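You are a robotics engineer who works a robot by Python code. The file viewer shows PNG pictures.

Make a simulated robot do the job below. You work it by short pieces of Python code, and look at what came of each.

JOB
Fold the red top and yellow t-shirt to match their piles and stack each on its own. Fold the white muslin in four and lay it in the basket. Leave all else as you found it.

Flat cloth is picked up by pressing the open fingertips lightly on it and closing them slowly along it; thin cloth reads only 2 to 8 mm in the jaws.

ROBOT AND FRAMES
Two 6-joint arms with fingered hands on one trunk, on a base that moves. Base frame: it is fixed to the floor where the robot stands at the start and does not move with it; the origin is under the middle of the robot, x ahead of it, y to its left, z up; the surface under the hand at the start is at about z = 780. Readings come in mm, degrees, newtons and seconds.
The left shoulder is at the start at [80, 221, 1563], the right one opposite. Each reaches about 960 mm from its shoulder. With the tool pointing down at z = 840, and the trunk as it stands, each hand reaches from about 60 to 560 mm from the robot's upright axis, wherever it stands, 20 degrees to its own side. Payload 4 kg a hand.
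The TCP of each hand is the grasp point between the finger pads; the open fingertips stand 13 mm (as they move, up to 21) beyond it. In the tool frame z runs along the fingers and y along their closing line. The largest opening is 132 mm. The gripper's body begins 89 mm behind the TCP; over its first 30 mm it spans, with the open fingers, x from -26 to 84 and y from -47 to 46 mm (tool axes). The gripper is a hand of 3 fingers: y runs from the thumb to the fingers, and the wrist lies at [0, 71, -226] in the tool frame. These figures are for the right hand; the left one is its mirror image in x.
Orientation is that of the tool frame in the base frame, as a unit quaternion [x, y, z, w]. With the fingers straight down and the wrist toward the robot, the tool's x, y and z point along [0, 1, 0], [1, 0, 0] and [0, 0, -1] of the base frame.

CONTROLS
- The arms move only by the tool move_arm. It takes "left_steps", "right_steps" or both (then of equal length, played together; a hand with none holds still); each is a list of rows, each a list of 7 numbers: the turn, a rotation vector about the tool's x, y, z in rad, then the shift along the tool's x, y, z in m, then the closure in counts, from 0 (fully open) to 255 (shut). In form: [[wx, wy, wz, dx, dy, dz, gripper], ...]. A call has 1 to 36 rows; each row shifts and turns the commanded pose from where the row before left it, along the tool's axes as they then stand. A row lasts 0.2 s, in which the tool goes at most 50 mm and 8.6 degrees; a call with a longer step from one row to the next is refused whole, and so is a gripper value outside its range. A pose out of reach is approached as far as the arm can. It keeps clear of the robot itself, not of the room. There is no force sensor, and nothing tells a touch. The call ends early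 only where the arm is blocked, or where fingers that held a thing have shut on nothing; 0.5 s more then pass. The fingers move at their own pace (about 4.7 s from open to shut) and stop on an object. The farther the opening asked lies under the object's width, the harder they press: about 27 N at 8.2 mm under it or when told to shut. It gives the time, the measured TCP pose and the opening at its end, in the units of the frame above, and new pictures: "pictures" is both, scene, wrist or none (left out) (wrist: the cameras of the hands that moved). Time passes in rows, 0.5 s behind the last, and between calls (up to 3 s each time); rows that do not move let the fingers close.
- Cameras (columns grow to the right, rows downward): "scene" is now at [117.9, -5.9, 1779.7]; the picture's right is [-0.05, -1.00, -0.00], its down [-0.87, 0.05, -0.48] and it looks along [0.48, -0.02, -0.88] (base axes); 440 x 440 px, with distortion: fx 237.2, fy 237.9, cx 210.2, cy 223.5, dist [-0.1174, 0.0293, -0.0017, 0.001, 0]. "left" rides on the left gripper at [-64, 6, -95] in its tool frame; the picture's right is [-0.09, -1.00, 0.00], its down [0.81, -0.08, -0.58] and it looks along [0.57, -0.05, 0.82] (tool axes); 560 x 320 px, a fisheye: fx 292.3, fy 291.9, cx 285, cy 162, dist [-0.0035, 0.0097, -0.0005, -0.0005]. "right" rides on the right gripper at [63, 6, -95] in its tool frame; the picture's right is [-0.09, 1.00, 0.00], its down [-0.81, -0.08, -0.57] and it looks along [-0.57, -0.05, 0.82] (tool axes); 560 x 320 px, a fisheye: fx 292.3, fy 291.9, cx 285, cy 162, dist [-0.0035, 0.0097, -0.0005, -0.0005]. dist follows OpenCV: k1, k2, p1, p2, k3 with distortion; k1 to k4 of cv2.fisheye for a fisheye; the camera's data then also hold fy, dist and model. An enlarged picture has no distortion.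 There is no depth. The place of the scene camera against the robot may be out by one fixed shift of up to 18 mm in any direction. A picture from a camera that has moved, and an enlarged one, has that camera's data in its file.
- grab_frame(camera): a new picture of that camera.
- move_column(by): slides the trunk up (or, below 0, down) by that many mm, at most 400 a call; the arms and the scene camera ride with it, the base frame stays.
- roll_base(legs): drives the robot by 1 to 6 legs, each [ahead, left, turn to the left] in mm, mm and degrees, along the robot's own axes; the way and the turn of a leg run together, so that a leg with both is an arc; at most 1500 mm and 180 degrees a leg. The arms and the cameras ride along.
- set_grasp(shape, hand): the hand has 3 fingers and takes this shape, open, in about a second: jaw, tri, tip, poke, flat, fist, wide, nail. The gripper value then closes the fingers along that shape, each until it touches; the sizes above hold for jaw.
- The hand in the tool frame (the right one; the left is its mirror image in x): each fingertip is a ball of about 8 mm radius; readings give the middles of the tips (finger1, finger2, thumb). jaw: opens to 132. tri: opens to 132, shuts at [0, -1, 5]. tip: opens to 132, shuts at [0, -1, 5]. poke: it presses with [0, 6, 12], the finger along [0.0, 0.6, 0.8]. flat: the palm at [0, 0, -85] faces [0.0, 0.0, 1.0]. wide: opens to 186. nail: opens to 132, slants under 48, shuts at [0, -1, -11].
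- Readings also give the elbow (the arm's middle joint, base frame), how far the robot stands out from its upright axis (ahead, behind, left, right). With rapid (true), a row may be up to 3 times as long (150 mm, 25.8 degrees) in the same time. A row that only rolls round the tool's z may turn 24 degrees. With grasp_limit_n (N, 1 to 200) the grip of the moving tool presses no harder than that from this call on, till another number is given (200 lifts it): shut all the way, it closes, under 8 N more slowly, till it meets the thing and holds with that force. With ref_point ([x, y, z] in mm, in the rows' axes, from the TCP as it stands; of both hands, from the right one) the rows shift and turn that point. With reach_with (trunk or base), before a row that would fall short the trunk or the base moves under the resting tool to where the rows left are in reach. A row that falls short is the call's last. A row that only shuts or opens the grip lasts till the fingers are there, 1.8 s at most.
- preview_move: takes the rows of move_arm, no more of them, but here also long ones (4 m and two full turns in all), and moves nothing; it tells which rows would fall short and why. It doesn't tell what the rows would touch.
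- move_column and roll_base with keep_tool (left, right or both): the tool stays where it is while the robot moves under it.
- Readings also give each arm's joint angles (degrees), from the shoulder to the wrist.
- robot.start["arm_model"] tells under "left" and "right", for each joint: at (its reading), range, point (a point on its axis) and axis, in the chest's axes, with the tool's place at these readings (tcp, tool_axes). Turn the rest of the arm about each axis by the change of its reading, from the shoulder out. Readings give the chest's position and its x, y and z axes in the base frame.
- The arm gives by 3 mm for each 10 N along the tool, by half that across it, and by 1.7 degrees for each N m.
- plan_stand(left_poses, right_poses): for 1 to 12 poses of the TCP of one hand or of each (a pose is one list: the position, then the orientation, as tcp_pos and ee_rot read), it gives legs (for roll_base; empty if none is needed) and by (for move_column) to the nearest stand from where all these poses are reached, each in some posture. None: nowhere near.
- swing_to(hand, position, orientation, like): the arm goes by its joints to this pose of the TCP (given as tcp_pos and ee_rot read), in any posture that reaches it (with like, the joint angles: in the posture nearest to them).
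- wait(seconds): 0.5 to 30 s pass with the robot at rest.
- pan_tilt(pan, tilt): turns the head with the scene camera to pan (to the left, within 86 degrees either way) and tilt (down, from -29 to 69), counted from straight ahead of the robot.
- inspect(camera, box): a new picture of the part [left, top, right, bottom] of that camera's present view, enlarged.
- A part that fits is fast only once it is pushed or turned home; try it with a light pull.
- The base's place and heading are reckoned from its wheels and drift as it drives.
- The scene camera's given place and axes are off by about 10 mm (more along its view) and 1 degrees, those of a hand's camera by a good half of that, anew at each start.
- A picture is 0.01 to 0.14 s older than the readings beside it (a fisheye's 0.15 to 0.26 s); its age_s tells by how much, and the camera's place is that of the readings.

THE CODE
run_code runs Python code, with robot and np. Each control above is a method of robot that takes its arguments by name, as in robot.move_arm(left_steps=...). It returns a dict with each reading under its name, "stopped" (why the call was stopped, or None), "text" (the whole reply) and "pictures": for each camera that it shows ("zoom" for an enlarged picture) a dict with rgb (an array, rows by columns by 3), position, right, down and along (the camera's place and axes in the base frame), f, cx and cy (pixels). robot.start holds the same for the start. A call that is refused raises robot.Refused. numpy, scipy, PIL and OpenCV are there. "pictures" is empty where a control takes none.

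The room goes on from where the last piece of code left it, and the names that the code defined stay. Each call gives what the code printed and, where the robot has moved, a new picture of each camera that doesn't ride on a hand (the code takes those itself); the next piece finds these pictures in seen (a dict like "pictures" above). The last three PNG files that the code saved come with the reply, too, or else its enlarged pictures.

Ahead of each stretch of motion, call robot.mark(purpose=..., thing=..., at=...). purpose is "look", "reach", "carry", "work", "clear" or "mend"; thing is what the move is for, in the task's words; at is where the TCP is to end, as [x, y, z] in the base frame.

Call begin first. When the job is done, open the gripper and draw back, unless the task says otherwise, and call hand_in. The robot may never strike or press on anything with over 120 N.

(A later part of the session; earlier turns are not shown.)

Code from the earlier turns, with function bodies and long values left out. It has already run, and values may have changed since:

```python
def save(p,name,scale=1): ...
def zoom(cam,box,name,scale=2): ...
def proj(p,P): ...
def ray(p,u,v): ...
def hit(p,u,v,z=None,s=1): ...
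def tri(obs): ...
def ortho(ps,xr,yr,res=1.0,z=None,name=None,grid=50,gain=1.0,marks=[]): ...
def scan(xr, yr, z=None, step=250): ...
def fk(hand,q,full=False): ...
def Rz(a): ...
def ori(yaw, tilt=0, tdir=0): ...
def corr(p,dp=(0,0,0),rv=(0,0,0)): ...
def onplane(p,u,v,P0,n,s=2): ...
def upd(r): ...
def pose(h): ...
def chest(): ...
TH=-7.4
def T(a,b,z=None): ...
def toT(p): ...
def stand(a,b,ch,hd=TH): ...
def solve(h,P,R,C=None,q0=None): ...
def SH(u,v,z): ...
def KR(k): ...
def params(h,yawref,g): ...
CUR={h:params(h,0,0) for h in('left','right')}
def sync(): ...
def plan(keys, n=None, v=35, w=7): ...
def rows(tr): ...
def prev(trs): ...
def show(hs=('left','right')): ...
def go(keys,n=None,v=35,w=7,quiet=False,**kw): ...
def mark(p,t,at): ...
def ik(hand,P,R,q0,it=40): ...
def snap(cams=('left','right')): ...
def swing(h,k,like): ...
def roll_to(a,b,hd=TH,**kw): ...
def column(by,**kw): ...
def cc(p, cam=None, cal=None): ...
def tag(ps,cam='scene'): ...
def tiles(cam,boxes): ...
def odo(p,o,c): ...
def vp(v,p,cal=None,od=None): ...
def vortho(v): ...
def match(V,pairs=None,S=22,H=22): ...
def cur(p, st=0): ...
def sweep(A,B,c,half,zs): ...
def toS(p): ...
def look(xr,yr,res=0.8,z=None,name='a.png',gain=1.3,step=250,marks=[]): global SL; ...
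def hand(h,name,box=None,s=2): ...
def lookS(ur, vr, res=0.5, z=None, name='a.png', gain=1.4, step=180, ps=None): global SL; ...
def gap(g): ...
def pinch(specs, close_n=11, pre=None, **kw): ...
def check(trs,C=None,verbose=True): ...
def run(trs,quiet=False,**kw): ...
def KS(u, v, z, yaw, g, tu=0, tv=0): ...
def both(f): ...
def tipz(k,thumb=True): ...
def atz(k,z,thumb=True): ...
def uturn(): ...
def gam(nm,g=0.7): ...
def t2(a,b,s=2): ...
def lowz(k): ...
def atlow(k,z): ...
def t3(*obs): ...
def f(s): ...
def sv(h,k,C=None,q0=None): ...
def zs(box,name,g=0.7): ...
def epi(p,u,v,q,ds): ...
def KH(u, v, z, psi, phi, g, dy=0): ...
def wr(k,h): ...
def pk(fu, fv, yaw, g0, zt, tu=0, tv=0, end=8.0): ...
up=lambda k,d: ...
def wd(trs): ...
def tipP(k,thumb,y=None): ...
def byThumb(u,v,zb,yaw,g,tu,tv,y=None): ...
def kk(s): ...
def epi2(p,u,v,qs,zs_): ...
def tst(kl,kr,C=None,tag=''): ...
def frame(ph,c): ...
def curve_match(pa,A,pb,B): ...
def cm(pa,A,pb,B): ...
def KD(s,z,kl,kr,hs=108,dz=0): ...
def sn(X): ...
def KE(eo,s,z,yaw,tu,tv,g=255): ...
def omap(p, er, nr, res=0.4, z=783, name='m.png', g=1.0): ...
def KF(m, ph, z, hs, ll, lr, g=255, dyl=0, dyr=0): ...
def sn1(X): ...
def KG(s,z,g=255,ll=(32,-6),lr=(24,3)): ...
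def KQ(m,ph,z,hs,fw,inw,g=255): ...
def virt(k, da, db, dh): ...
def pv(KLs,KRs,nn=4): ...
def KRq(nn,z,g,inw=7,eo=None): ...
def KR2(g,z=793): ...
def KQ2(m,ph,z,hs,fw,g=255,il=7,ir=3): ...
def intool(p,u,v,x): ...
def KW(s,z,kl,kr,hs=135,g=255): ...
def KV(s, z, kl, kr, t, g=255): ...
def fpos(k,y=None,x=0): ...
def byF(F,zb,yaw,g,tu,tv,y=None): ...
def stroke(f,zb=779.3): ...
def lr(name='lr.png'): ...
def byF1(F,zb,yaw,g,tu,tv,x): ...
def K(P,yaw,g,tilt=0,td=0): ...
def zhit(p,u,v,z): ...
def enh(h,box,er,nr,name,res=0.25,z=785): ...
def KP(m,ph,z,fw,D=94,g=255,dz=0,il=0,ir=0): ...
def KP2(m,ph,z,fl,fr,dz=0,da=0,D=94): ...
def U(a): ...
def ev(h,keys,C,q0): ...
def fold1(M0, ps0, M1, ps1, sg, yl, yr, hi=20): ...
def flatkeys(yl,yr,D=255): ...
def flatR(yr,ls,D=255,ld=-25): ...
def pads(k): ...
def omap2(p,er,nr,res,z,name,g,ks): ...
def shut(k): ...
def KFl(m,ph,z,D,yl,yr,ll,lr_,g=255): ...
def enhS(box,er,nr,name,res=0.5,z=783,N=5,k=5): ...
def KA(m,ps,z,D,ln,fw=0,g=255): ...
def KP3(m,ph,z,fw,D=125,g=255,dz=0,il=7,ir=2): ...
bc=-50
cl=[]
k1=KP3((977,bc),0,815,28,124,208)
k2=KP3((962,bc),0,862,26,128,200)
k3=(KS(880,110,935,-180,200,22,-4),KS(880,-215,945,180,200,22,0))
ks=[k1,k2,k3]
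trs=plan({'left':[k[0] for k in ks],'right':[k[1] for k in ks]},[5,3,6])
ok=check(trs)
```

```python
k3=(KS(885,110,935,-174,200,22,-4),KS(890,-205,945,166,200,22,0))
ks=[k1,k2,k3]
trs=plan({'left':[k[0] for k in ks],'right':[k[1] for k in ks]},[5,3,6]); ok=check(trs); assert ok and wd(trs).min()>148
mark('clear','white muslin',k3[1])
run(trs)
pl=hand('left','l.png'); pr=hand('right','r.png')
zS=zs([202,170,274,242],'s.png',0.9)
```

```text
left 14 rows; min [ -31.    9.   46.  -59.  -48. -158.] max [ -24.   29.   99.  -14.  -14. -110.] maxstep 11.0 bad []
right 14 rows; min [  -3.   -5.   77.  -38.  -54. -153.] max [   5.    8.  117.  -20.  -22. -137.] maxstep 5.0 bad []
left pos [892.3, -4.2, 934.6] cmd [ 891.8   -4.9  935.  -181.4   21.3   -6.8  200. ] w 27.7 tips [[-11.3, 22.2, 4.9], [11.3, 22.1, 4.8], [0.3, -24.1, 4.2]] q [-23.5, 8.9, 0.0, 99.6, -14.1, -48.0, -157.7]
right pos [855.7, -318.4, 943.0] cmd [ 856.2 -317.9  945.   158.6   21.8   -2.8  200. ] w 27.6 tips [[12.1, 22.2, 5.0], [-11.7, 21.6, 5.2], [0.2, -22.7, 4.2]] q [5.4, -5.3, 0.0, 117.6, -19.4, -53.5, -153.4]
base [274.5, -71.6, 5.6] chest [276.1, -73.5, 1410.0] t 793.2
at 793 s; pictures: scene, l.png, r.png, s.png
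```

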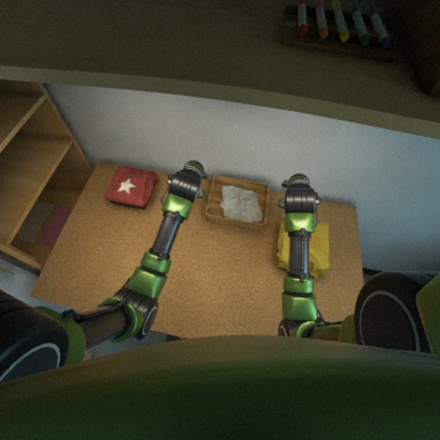

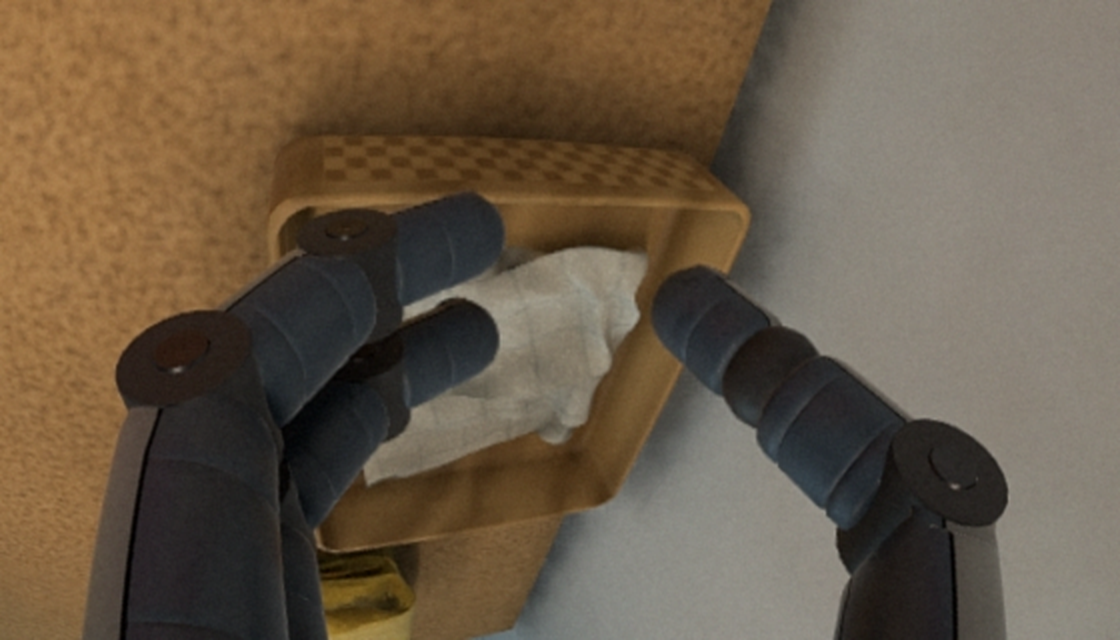

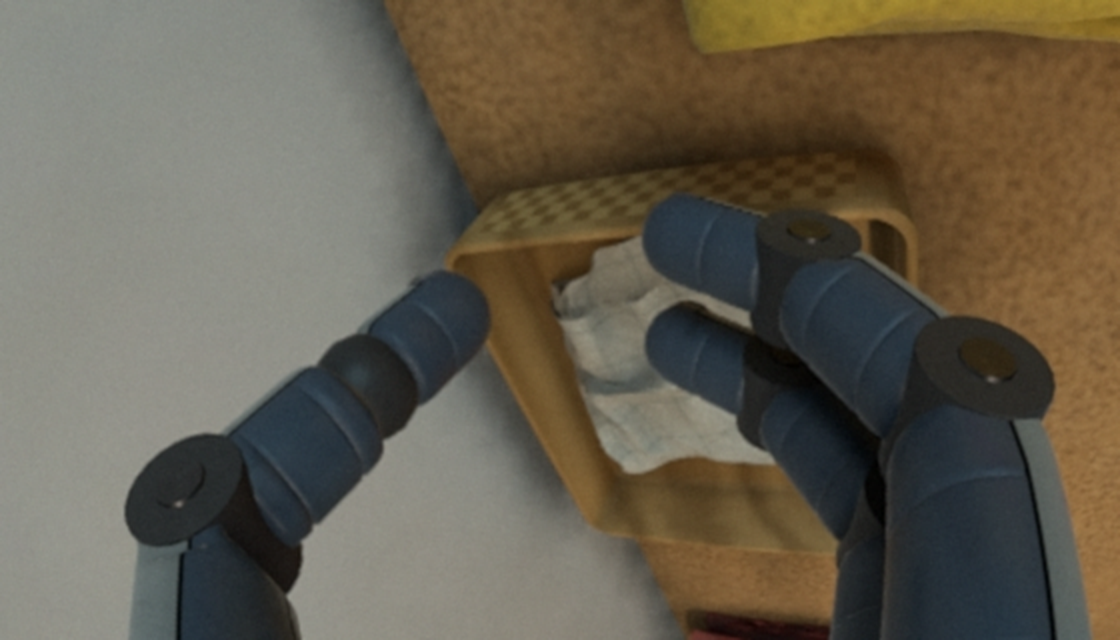

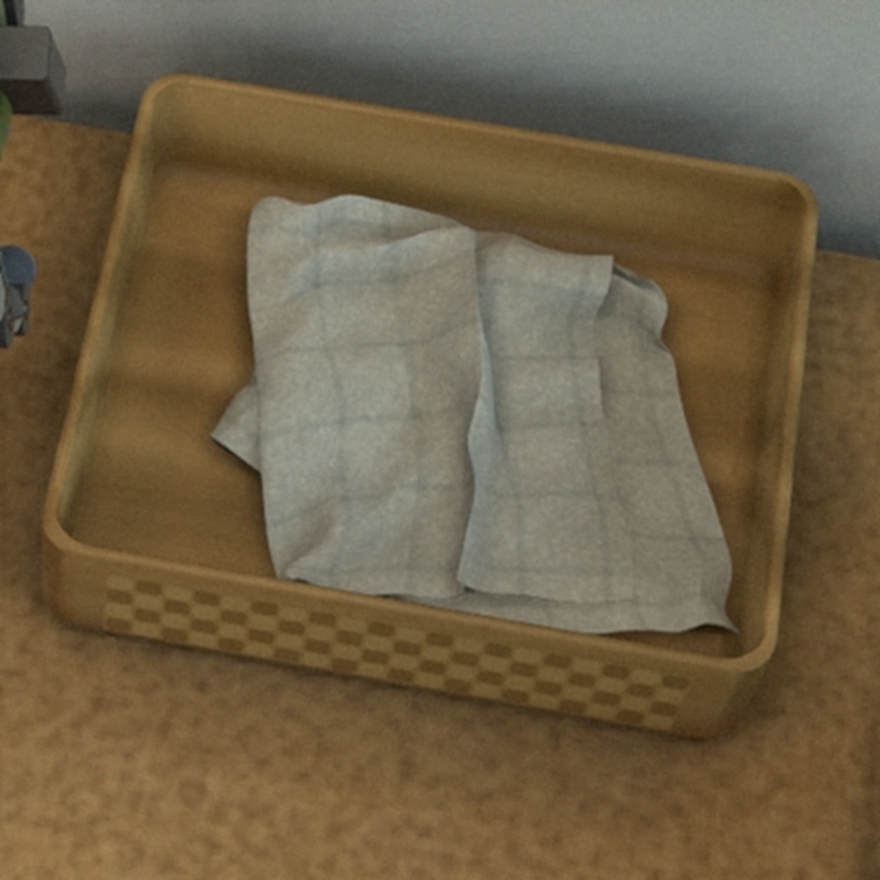

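```python
c,e,n=frame(0,(0,0))
z2=enhS([204,172,272,240],(-180,100),(800,1040),'m.png',0.3,794,8,3)
zl=hand('left','l.png',[160,100,340,260],1); gam('l.png',0.8)
zr=hand('right','r.png',[260,100,420,260],1); gam('r.png',0.8); lr()
```

```text
at 793 s; pictures: l.png, r.png, lr.png
```

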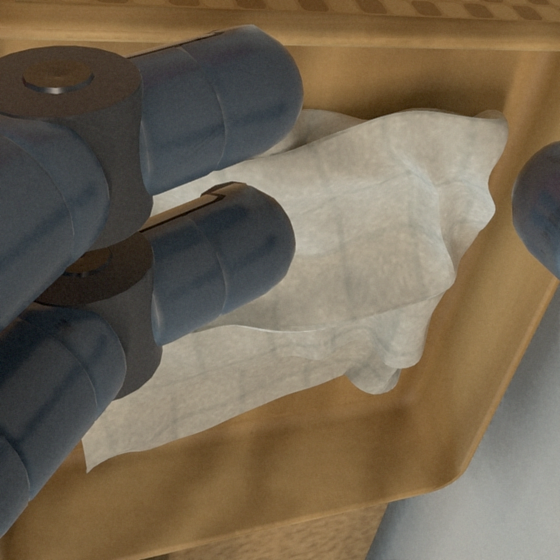

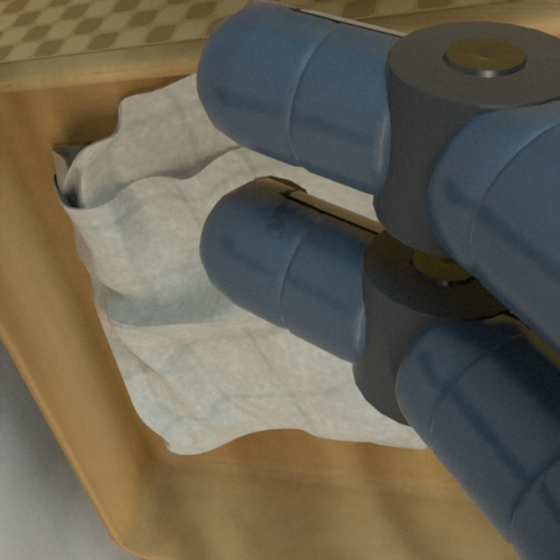

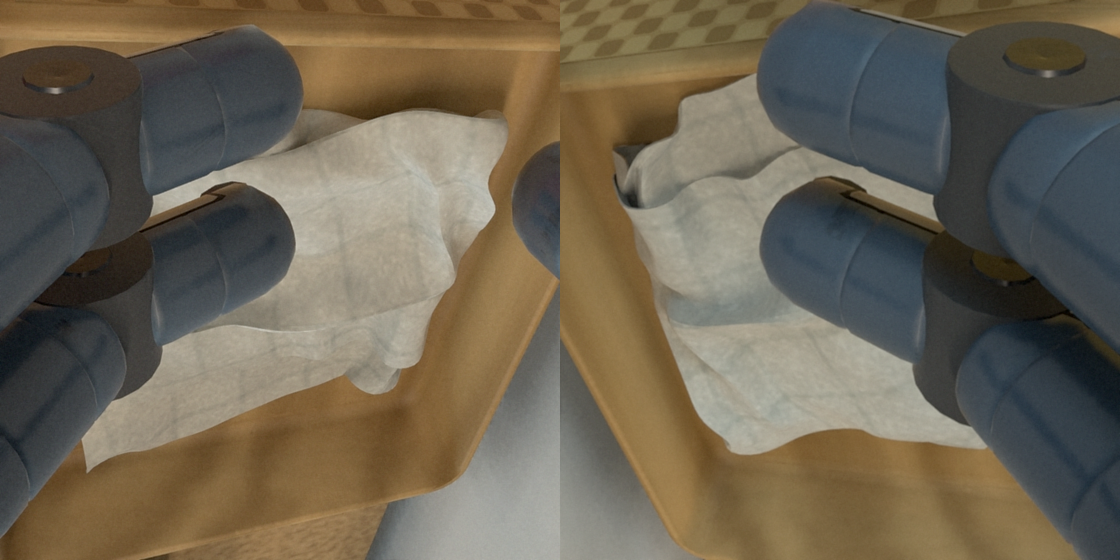

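```python
omap(z2,(-180,100),(800,1040),0.3,794,'m.png',1.0)
```

```text
at 793 s; pictures: m.png
```

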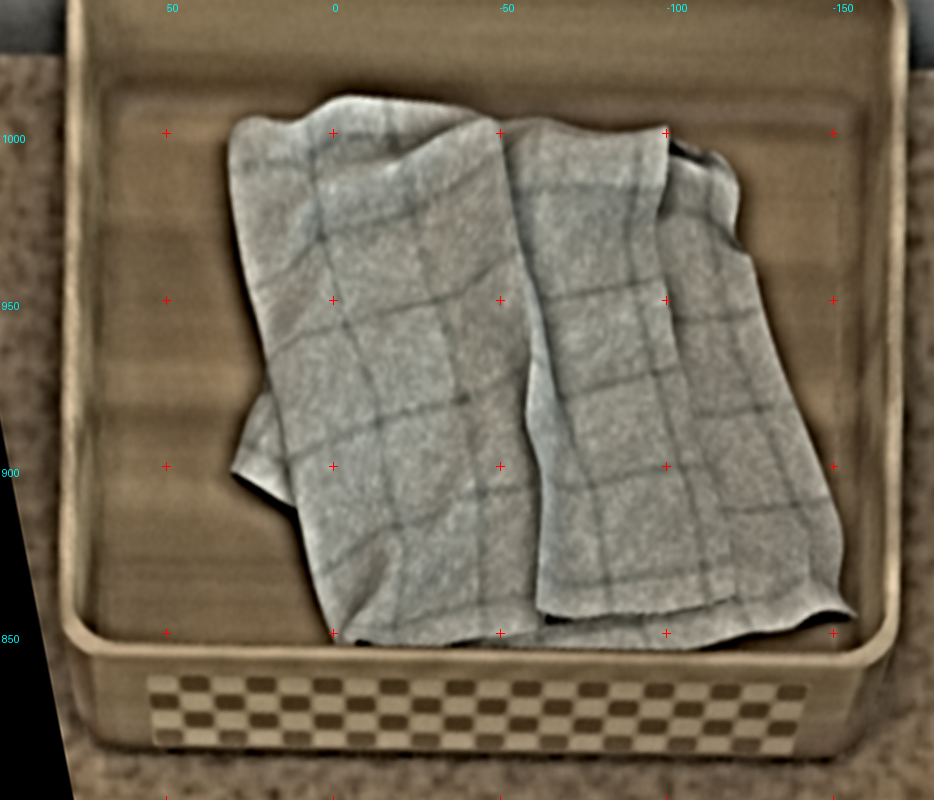

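```python
l0=CUR['left'].copy(); r0=CUR['right'].copy(); l1=l0.copy(); r1=r0.copy(); l1[6]=r1[6]=40
trs=plan({'left':[l1],'right':[r1]},[14]); assert check(trs,verbose=False)
mark('clear','white muslin',r1)
run(trs)
pl=hand('left','l.png'); pr=hand('right','r.png')
zl=hand('left','l.png',[120,60,380,300],1); gam('l.png',0.8)
zr=hand('right','r.png',[220,60,480,300],1); gam('r.png',0.8)
```

```text
left pos [892.3, -4.4, 934.8] cmd [ 891.8   -4.9  935.  -181.4   21.3   -6.8   40. ] w 112.9 tips [[-11.5, 63.5, 5.6], [11.7, 63.1, 6.6], [0.7, -65.8, 4.5]] q [-23.5, 8.9, 0.0, 99.6, -14.2, -48.0, -157.6]
right pos [855.5, -318.1, 943.3] cmd [ 856.2 -317.9  945.   158.6   21.8   -2.8   40. ] w 112.9 tips [[11.8, 62.8, 6.3], [-12.1, 63.0, 6.0], [0.2, -65.0, 3.9]] q [5.3, -5.3, 0.0, 117.6, -19.5, -53.6, -153.4]
base [274.5, -71.6, 5.6] chest [276.1, -73.5, 1410.0] t 798.7
at 799 s; pictures: scene, l.png, r.png
```

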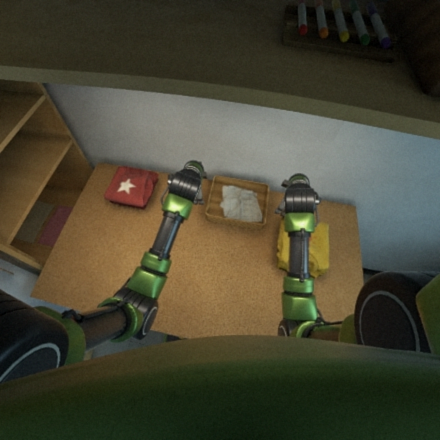

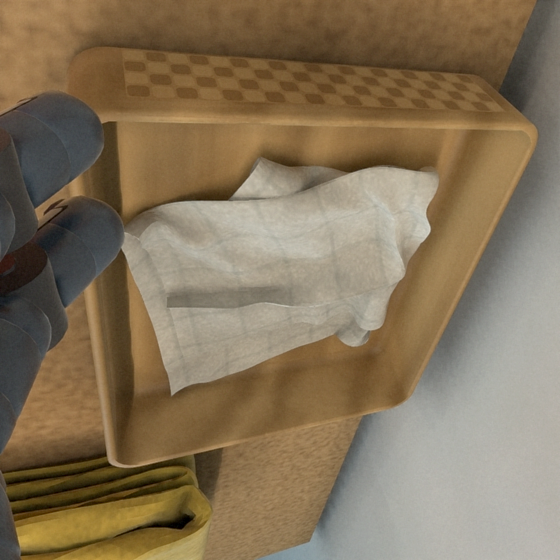

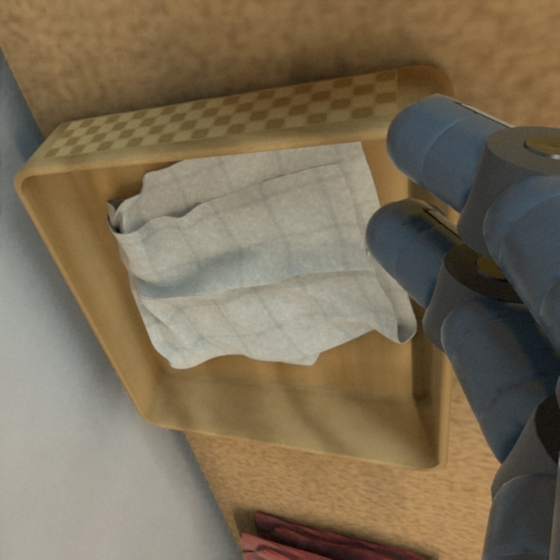

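```python
def tr2(a,b):
    X,er=tri([(zl,*a),(zr,*b)]); return np.round(toS(X)).tolist(),round(X[2]),er
print(np.asarray(zl['rgb']).shape)
print('fold corner',tr2((127,228),(408,341)))
print('bottom corner',tr2((262,157),(311,365)))
print('L2 corner',tr2((173,395),(362,143)))
print('ridge near',tr2((167,306),(368,271)))
print('far left',tr2((437,170),(175,367)))
print('rim near-left inner',tr2((103,122),(441,466)), 'far-left',tr2((535,135),(143,421)))
print([np.round(toS(zhit(zl,u,v,834))).tolist() for u,v in[(90,330),(103,420),(80,330),(300,123),(300,112)]])
print([np.round(toS(zhit(zl,u,v,792))).tolist() for u,v in[(150,208),(200,200),(232,199),(135,275),(150,320)]])
```

```text
(560, 560, 3)
fold corner ([839.0, 1.0], 801, [0.0, 0.0])
bottom corner ([898.0, 37.0], 797, [1.6, 1.6])
L2 corner ([855.0, -136.0], 806, [2.4, 2.4])
ridge near ([856.0, -56.0], 802, [0.2, 0.2])
far left ([991.0, 35.0], 810, [0.2, 0.2])
rim near-left inner ([829.0, 75.0], 833, [4.6, 4.6]) far-left ([1021.0, 72.0], 836, [0.8, 0.8])
[[820.0, -29.0], [820.0, -104.0], [816.0, -28.0], [902.0, 76.0], [901.0, 81.0]]
[[850.0, 5.0], [873.0, 8.0], [888.0, 8.0], [841.0, -39.0], [847.0, -77.0]]
at 799 s; pictures: none, as the robot has not moved
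```

```python
def TT(b,zb,g=125,a=856): return byThumb(a,b,zb,-84,g,4,-14)
r0=CUR['right'].copy()
KL=[KS(870,40,905,-135,90,12,-8),TT(-14,850),TT(-14,806)]
KRr=[KS(830,-225,950,165,40,20,0),KS(770,-250,958,163,20,16,0),KS(750,-258,960,162,10,15,0)]
trs=plan({'left':KL,'right':KRr},[6,7,4],w=8); ok=check(trs); print(wd(trs),[round(lowz(k)) for k in trs['left']]); assert ok and wd(trs).min()>150
print(tipz(KL[-1],False),[np.round(p) for p in pads(KL[-1])])
for k in trs['left'][4:]: print(np.round(toS(k)),round(lowz(k)),[np.round(p).tolist() for p in pads(k)])
```

```text
left 19 rows; min [ -39.   10.   42.  -35. -103. -158.] max [-24.  40.  99. -14. -48. -57.] maxstep 9.0 bad []
right 19 rows; min [   5.  -22.  117.  -20.  -62. -161.] max [  14.   -5.  137.  -12.  -54. -153.] maxstep 2.0 bad []
[305. 296. 284. 271. 259. 250. 243. 239. 236. 235. 237. 242. 248. 255. 262. 268. 275. 283. 291. 297.] [898, 896, 895, 893, 891, 889, 887, 885, 883, 878, 873, 869, 864, 860, 855, 850, 841, 828, 815, 806]
825.3299258242489 [array([852., -96.]), array([876., -93.]), array([856., -14.])]
[875.  65.] 891 [[825.0, 46.0], [836.0, 26.0], [922.0, 94.0]]
[872.  52.] 889 [[826.0, 28.0], [840.0, 9.0], [914.0, 84.0]]
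[870.  40.] 887 [[827.0, 12.0], [844.0, -5.0], [906.0, 76.0]]
[868.  28.] 885 [[830.0, -4.0], [848.0, -18.0], [900.0, 66.0]]
[867.  15.] 883 [[832.0, -21.0], [852.0, -33.0], [892.0, 55.0]]
[865.   1.] 878 [[836.0, -37.0], [858.0, -46.0], [885.0, 43.0]]
[864. -12.] 873 [[840.0, -53.0], [863.0, -59.0], [877.0, 30.0]]
[862. -25.] 869 [[844.0, -67.0], [867.0, -70.0], [870.0, 17.0]]
[861. -36.] 864 [[847.0, -79.0], [871.0, -80.0], [864.0, 5.0]]
[860. -45.] 860 [[850.0, -88.0], [874.0, -87.0], [860.0, -5.0]]
[860. -51.] 855 [[852.0, -94.0], [875.0, -92.0], [857.0, -12.0]]
[860. -53.] 850 [[852.0, -96.0], [876.0, -93.0], [856.0, -14.0]]
[860. -53.] 841 [[852.0, -96.0], [876.0, -93.0], [856.0, -14.0]]
[860. -53.] 828 [[852.0, -96.0], [876.0, -93.0], [856.0, -14.0]]
[860. -53.] 815 [[852.0, -96.0], [876.0, -93.0], [856.0, -14.0]]
[860. -53.] 806 [[852.0, -96.0], [876.0, -93.0], [856.0, -14.0]]
at 799 s; pictures: none, as the robot has not moved
```

```python
mark('reach','white muslin',TT(-14,786))
run(trs)
pl=hand('left','l.png')
omap(pl,(-170,90),(800,1020),0.3,793,'m.png',0.85)
zS=zs([202,170,274,242],'s.png',0.9)
```

```text
left pos [847.1, -162.8, 827.1] cmd [ 845.7 -163.4  828.4  -91.4    2.2  -14.4  125. ] w 68.0 tips [[-12.8, 42.3, 4.6], [11.6, 41.6, 3.9], [0.1, -43.0, 4.1]] q [-38.9, 39.3, 0.0, 43.6, -23.1, -94.8, -56.8]
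right pos [710.5, -352.7, 958.2] cmd [ 710.5 -352.4  960.   154.6   14.9   -1.9   10. ] w 126.7 tips [[12.1, 72.5, 4.6], [-11.8, 70.7, 5.3], [-0.6, -73.0, 4.5]] q [13.3, -22.9, 0.0, 137.8, -13.1, -61.6, -159.9]
base [274.5, -71.6, 5.6] chest [276.0, -74.3, 1410.0] t 803.1
at 803 s; pictures: scene, l.png, m.png, s.png
```

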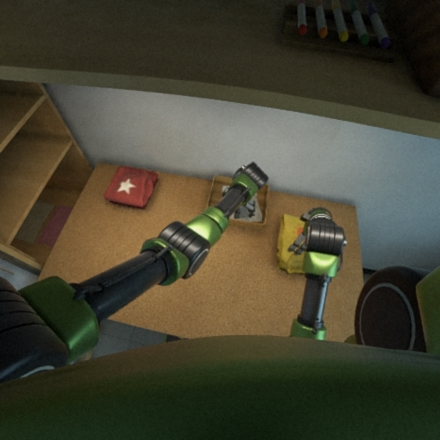

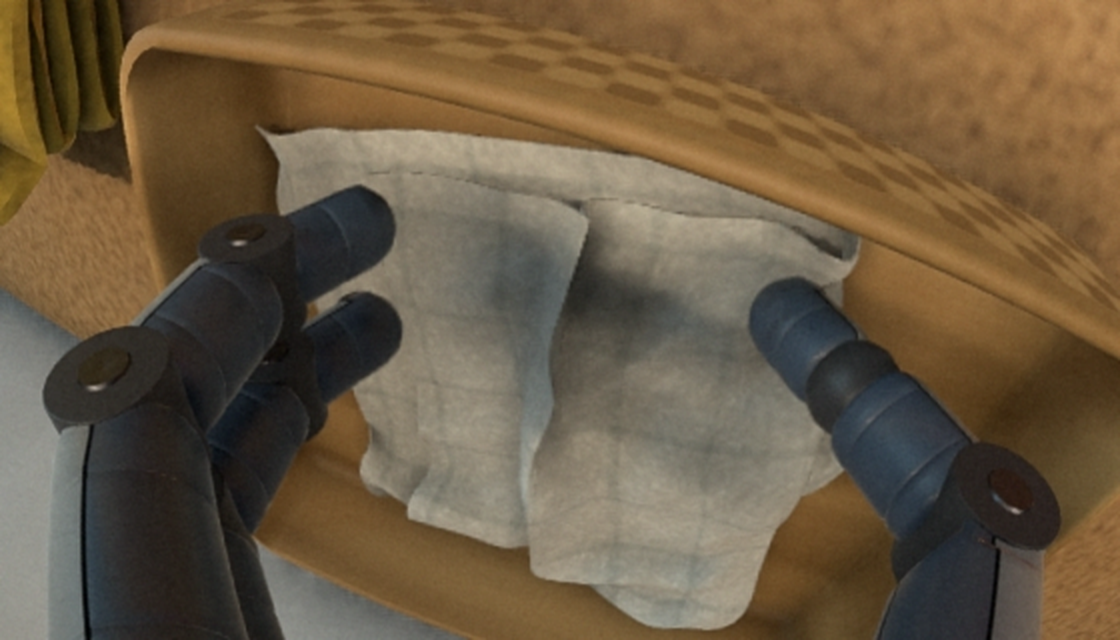

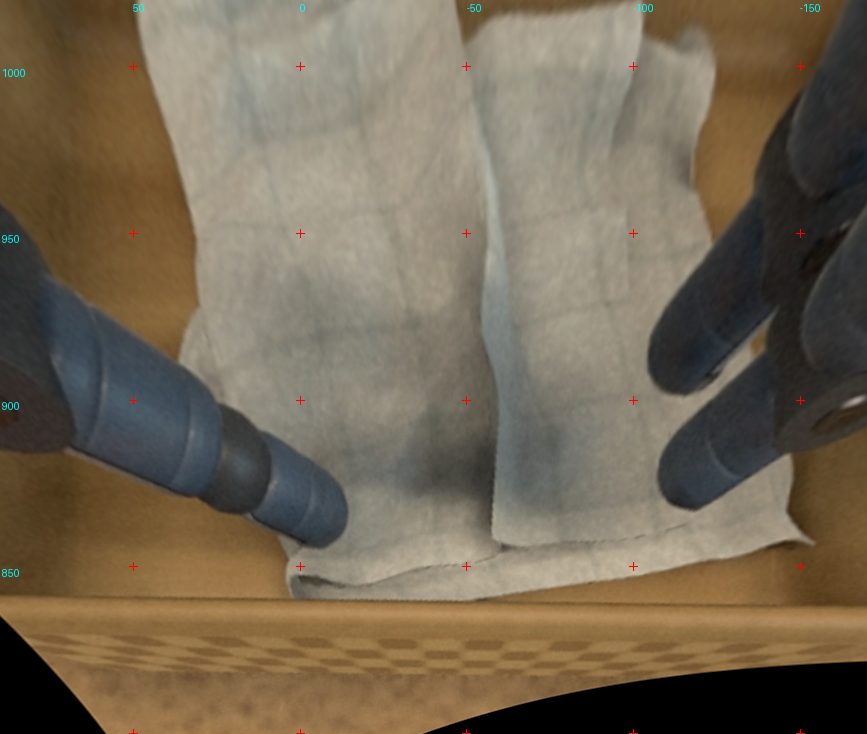

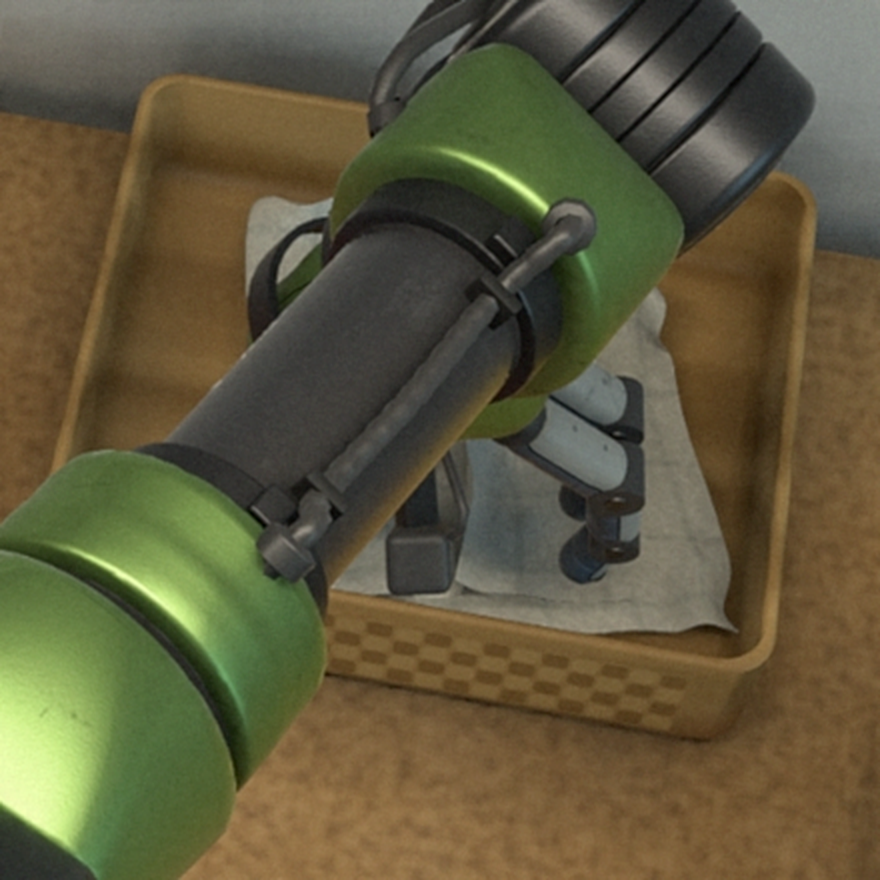

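```python
KL=[TT(-14,786,a=854),TT(14,786,a=851)]
trs=plan({'left':KL},[4,7]); assert check(trs,verbose=False)
mark('work','white muslin',KL[-1])
run(trs)
pl=hand('left','l.png')
omap(pl,(-170,90),(800,1020),0.3,793,'m.png',0.85)
zS=zs([202,170,274,242],'s.png',0.9)
```

```text
left pos [845.9, -136.4, 810.7] cmd [ 844.3 -135.   808.4  -91.4    2.2  -14.4  125. ] w 68.6 tips [[-12.8, 42.3, 4.6], [11.6, 41.6, 3.9], [0.1, -43.9, 3.8]] q [-36.9, 36.5, 0.0, 45.7, -23.8, -93.4, -58.3]
base [274.6, -71.6, 5.6] chest [275.0, -74.4, 1410.0] t 805.6
at 806 s; pictures: scene, l.png, m.png, s.png
```

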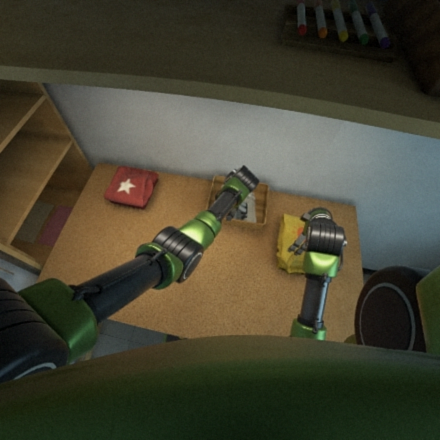

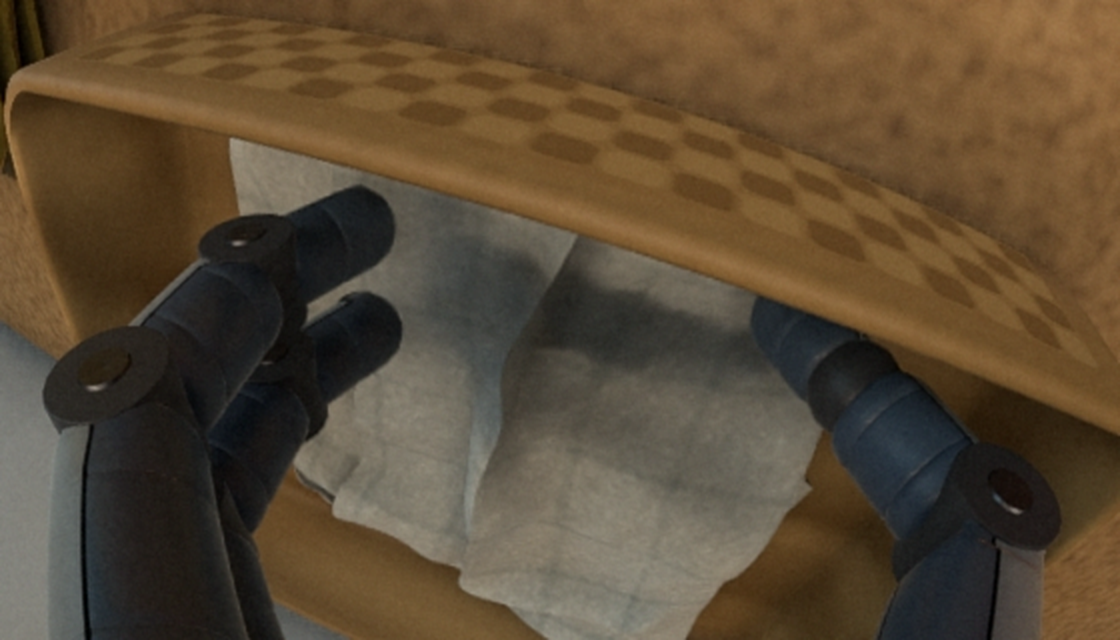

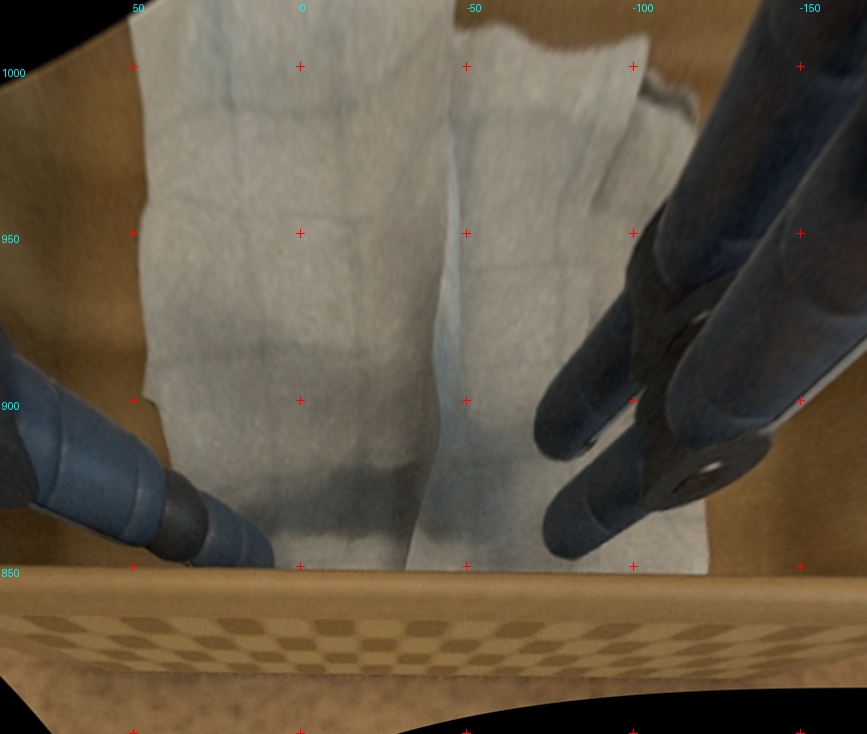

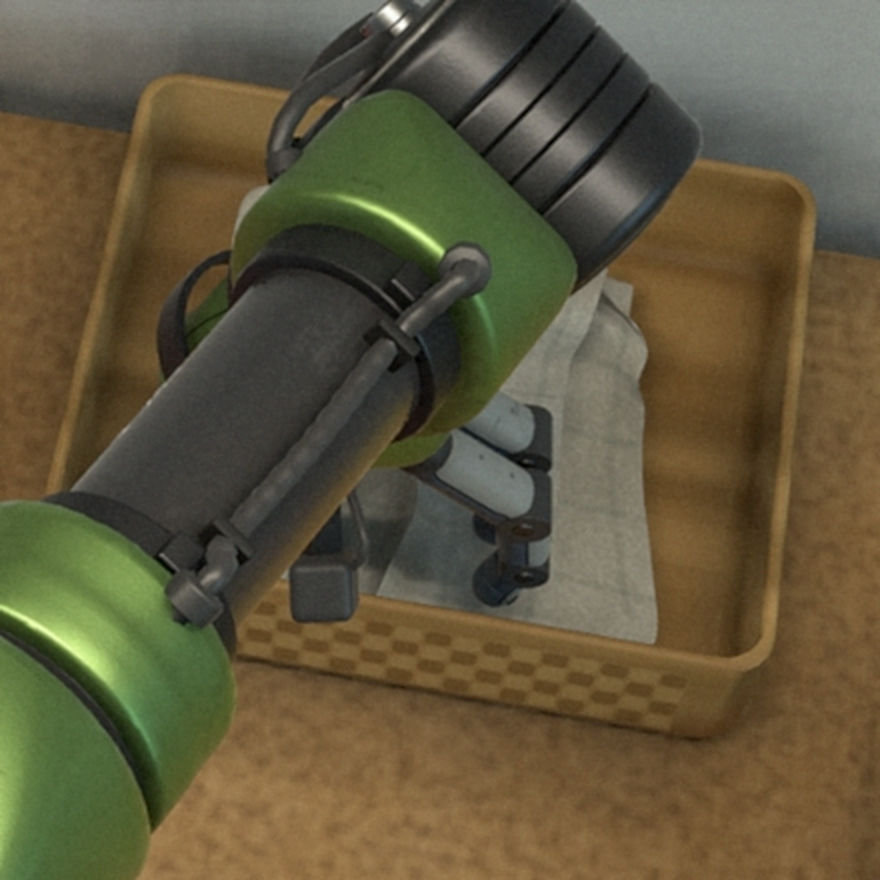

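```python
def T2(g,tv,zb=787): return byThumb(851,14,zb,-76,g,9,tv)
for tv in(0,-1,-2,-3):
    k=T2(125,tv); R=KR(k); y=gap(125)/2+8; print(tv,[round((k[:3]+R@np.array([x,y,5.]))[2]-8,1) for x in(-12,12)],[np.round(p).tolist() for p in pads(k)])
for tv in(0,-1):
    k=T2(82,tv); R=KR(k); y=gap(82)/2+8; print(tv,[round((k[:3]+R@np.array([x,y,5.]))[2]-8,1) for x in(-12,12)],[np.round(p).tolist() for p in pads(k)])
trs=plan({'left':[T2(125,0),T2(82,0.5)]},[5,6]); check(trs)
```

```text
0 [np.float64(787.5), np.float64(791.2)] [[860.0, -70.0], [882.0, -64.0], [851.0, 14.0]]
-1 [np.float64(789.0), np.float64(792.5)] [[859.0, -70.0], [882.0, -64.0], [851.0, 14.0]]
-2 [np.float64(790.5), np.float64(793.9)] [[859.0, -70.0], [882.0, -64.0], [851.0, 14.0]]
-3 [np.float64(791.9), np.float64(795.2)] [[859.0, -70.0], [882.0, -64.0], [851.0, 14.0]]
0 [np.float64(788.4), np.float64(792.0)] [[865.0, -91.0], [888.0, -86.0], [851.0, 14.0]]
-1 [np.float64(790.2), np.float64(793.8)] [[865.0, -91.0], [888.0, -86.0], [851.0, 14.0]]
left 11 rows; min [-42.  37.  10. -32. -93. -58.] max [-37.  53.  44. -23. -86. -35.] maxstep 11.0 bad [(4, 0, 23, -91, -40), (5, 0, 12, -87, -36), (6, 1, 12, -87, -36), (7, 2, 12, -87, -36), (8, 3, 12, -87, -36), (9, 4, 10, -86, -35), (10, 5, 10, -86, -35), (11, 6, 10, -86, -35)]
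at 806 s; pictures: none, as the robot has not moved
```

```python
def T2(g,tv,zb=787): return byThumb(852,14,zb,-76,g,17,tv)
def fz(k):
    R=KR(k); y=gap(k[6])/2+8; return [round((k[:3]+R@np.array([x,y,5.]))[2]-8,1) for x in(-12,12)]
for g in(125,82):
    for tv in(0,-1): print(g,tv,fz(T2(g,tv)),[np.round(p).tolist() for p in pads(T2(g,tv))])
trs=plan({'left':[T2(125,-1),T2(82,0)]},[5,6]); print(check(trs))
for k in trs['left'][[5,-1]]:
    R=KR(k); y=gap(k[6])/2+8
    print([ (np.round(toS(k[:3]+R@np.array(p))).tolist(),round((k[:3]+R@np.array(p))[2])) for p in[(-22,y+20,-45),(-10,-y-20,-45),(-28,0,-89),(-84,0,-89),(-105,0,-130)]])
```

```text
125 0 [np.float64(788.7), np.float64(795.5)] [[860.0, -70.0], [883.0, -64.0], [852.0, 14.0]]
125 -1 [np.float64(790.2), np.float64(796.9)] [[860.0, -70.0], [882.0, -64.0], [852.0, 14.0]]
82 0 [np.float64(790.3), np.float64(797.1)] [[866.0, -91.0], [888.0, -86.0], [852.0, 14.0]]
82 -1 [np.float64(792.1), np.float64(798.8)] [[865.0, -91.0], [888.0, -85.0], [852.0, 14.0]]
left 11 rows; min [-44.  36.  35. -35. -94. -58.] max [-37.  40.  44. -23. -92. -36.] maxstep 5.0 bad []
True
[([841.0, -91.0], 845), ([824.0, 32.0], 837), ([808.0, -32.0], 880), ([756.0, -45.0], 864), ([725.0, -50.0], 898)]
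[([846.0, -113.0], 845), ([824.0, 31.0], 838), ([811.0, -44.0], 880), ([759.0, -58.0], 864), ([728.0, -63.0], 897)]
at 806 s; pictures: none, as the robot has not moved
```

```python
def T2(g,tv,zb=786.5): return byThumb(858,14,zb,-76,g,17,tv)
KL=[T2(125,0.6),T2(84,1.3)]
print(fz(KL[0]),fz(KL[1]))
trs=plan({'left':KL},[5,6]); assert check(trs)
mark('work','white muslin',KL[-1])
run(trs)
pl=hand('left','l.png')
KL=[up(KL[-1],55),KS(830,20,935,-105,40,20,-2),KS(775,130,960,-150,0,18,0)]
trs=plan({'left':KL},[4,5,7],w=8); assert check(trs)
mark('clear','white muslin',KL[-1])
run(trs)
zS=zs([202,170,274,242],'s.png',0.9)
pl=hand('left','l2.png')
```

```text
[np.float64(787.4), np.float64(794.2)] [np.float64(787.4), np.float64(794.3)]
left 11 rows; min [-44.  37.  27. -36. -93. -58.] max [-37.  44.  44. -23. -90. -33.] maxstep 6.0 bad []
left pos [858.2, -147.9, 802.1] cmd [ 857.1 -148.5  801.1  -83.4   17.    -0.9   84. ] w 79.4 tips [[-11.8, 50.7, 5.5], [12.6, 45.6, 4.8], [0.3, -47.6, 4.7]] q [-44.1, 42.0, 0.0, 31.2, -36.3, -92.1, -34.1]
base [274.6, -71.6, 5.6] chest [275.3, -74.1, 1410.0] t 808.4
left 16 rows; min [ -44.   -1.   27.  -47. -105. -133.] max [-30.  44. 117. -34. -71. -33.] maxstep 10.0 bad []
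left pos [786.2, 28.7, 957.8] cmd [ 785.3   29.1  960.  -157.4   17.9   -2.3    0. ] w 131.5 tips [[-11.5, 74.7, 5.0], [12.1, 73.9, 5.1], [-0.2, -76.1, 3.9]] q [-29.9, -1.0, 0.0, 117.7, -34.1, -71.2, -132.5]
base [274.5, -71.6, 5.6] chest [274.9, -73.5, 1410.0] t 813.3
at 813 s; pictures: scene, l.png, s.png, l2.png
```

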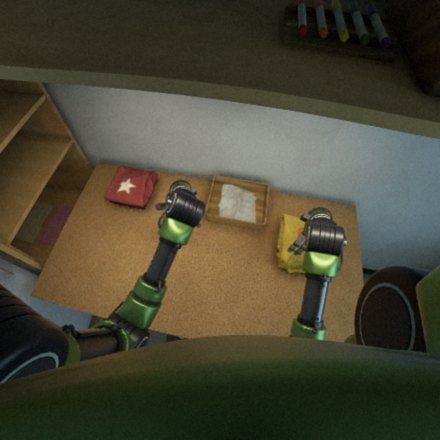

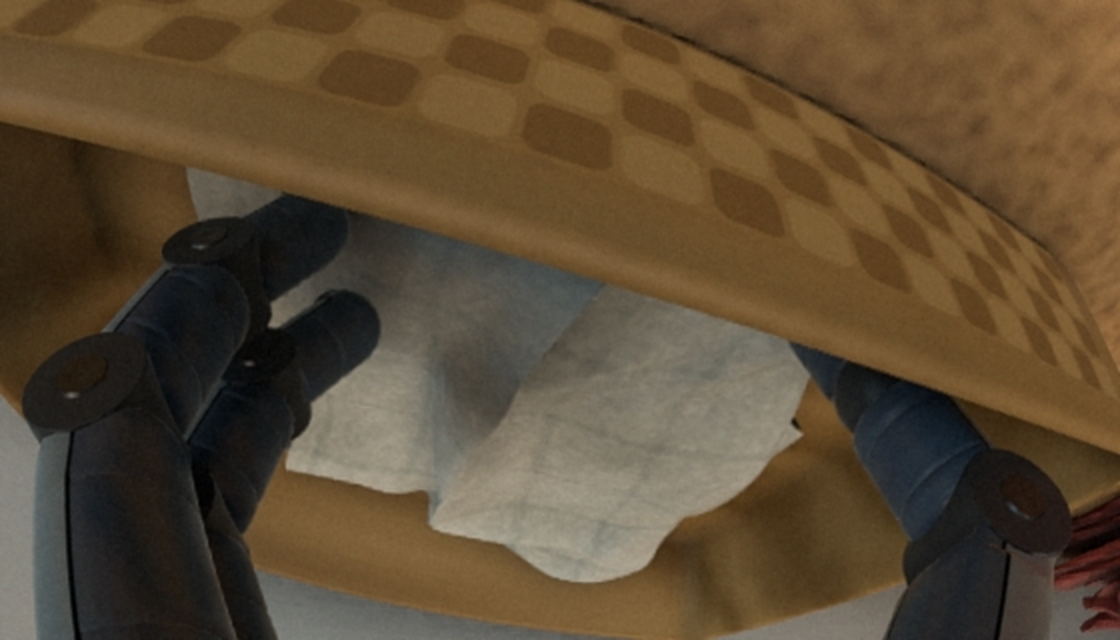

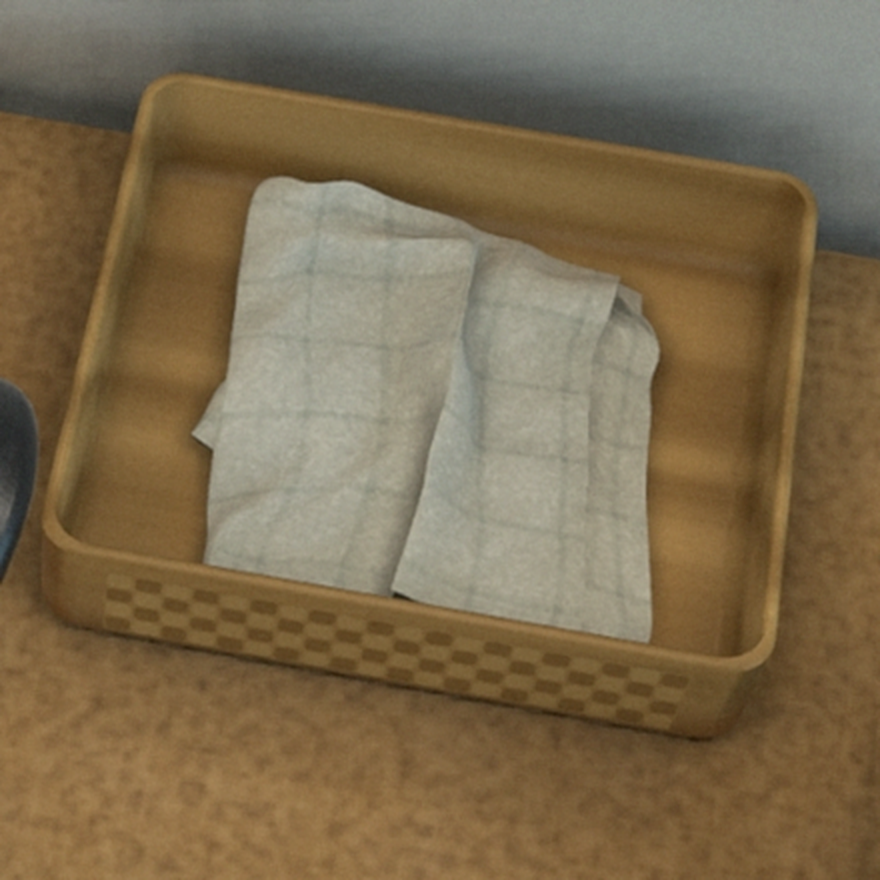

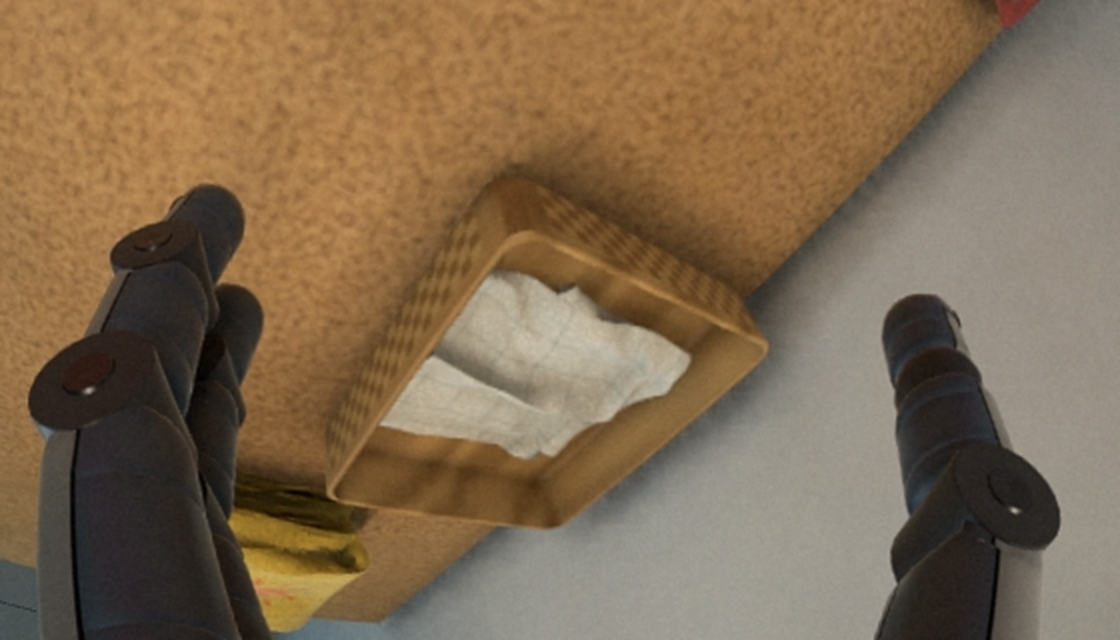

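```python
mark('clear','white muslin',SH(530,-290,960))
r=roll_to(60,-32,TH+6)
show()
zA=zs([110,130,340,300],'s.png',0.9)
print(toS(CUR['left']),toS(CUR['right']))
```

```text
roll None [47.5, -39.3, -1.4] [ 52.2 -32.9]
left pos [569.9, -4.9, 956.9] cmd [ 569.9   -4.9  956.9 -164.4   17.2   -4.1    0. ] w 131.5 tips [[-11.5, 74.7, 5.0], [12.1, 73.9, 5.1], [-0.2, -76.1, 3.9]] q [-30.0, -1.0, 0.0, 117.8, -34.2, -71.3, -132.5]
right pos [448.3, -374.1, 957.2] cmd [ 448.3 -374.1  957.2  147.5   14.4   -3.9   10. ] w 126.7 tips [[12.1, 72.5, 4.6], [-11.8, 70.7, 5.3], [-0.6, -73.0, 4.5]] q [13.5, -22.8, 0.0, 137.7, -12.9, -61.6, -160.1]
base [47.5, -39.3, -1.4] chest [51.5, -44.4, 1409.9] t 815.2
[565.8  68.5] [ 492.7 -313.2]
at 815 s; pictures: scene, s.png
```

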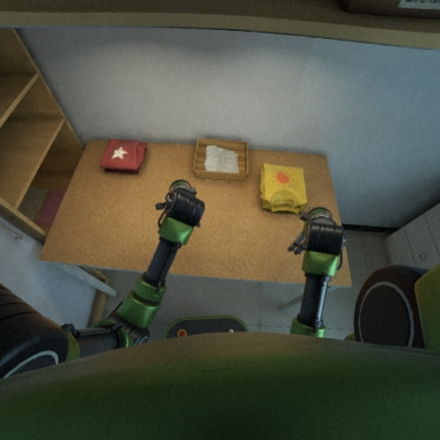

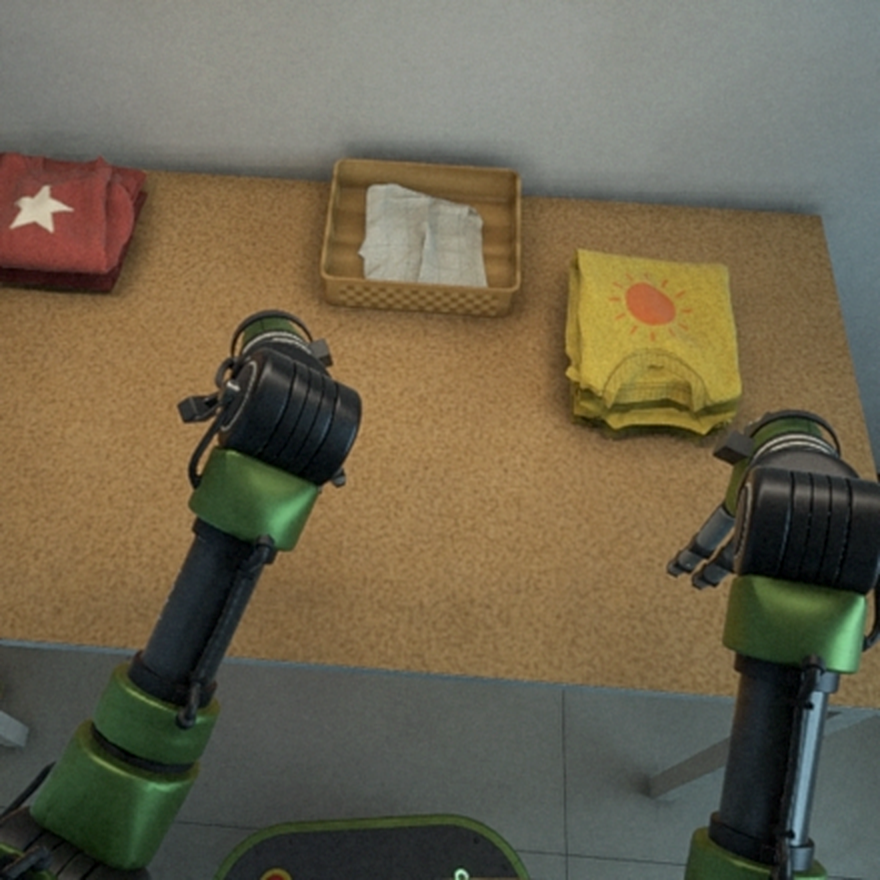

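```python
z1=zs([92,125,157,190],'a.png',0.9)
z3=zs([248,152,320,224],'b.png',0.9)
z2=enhS([190,128,254,192],(-180,100),(800,1060),'m.png',0.35,796,4,2)
```

```text
at 815 s; pictures: b.png, s.png, m.png
```

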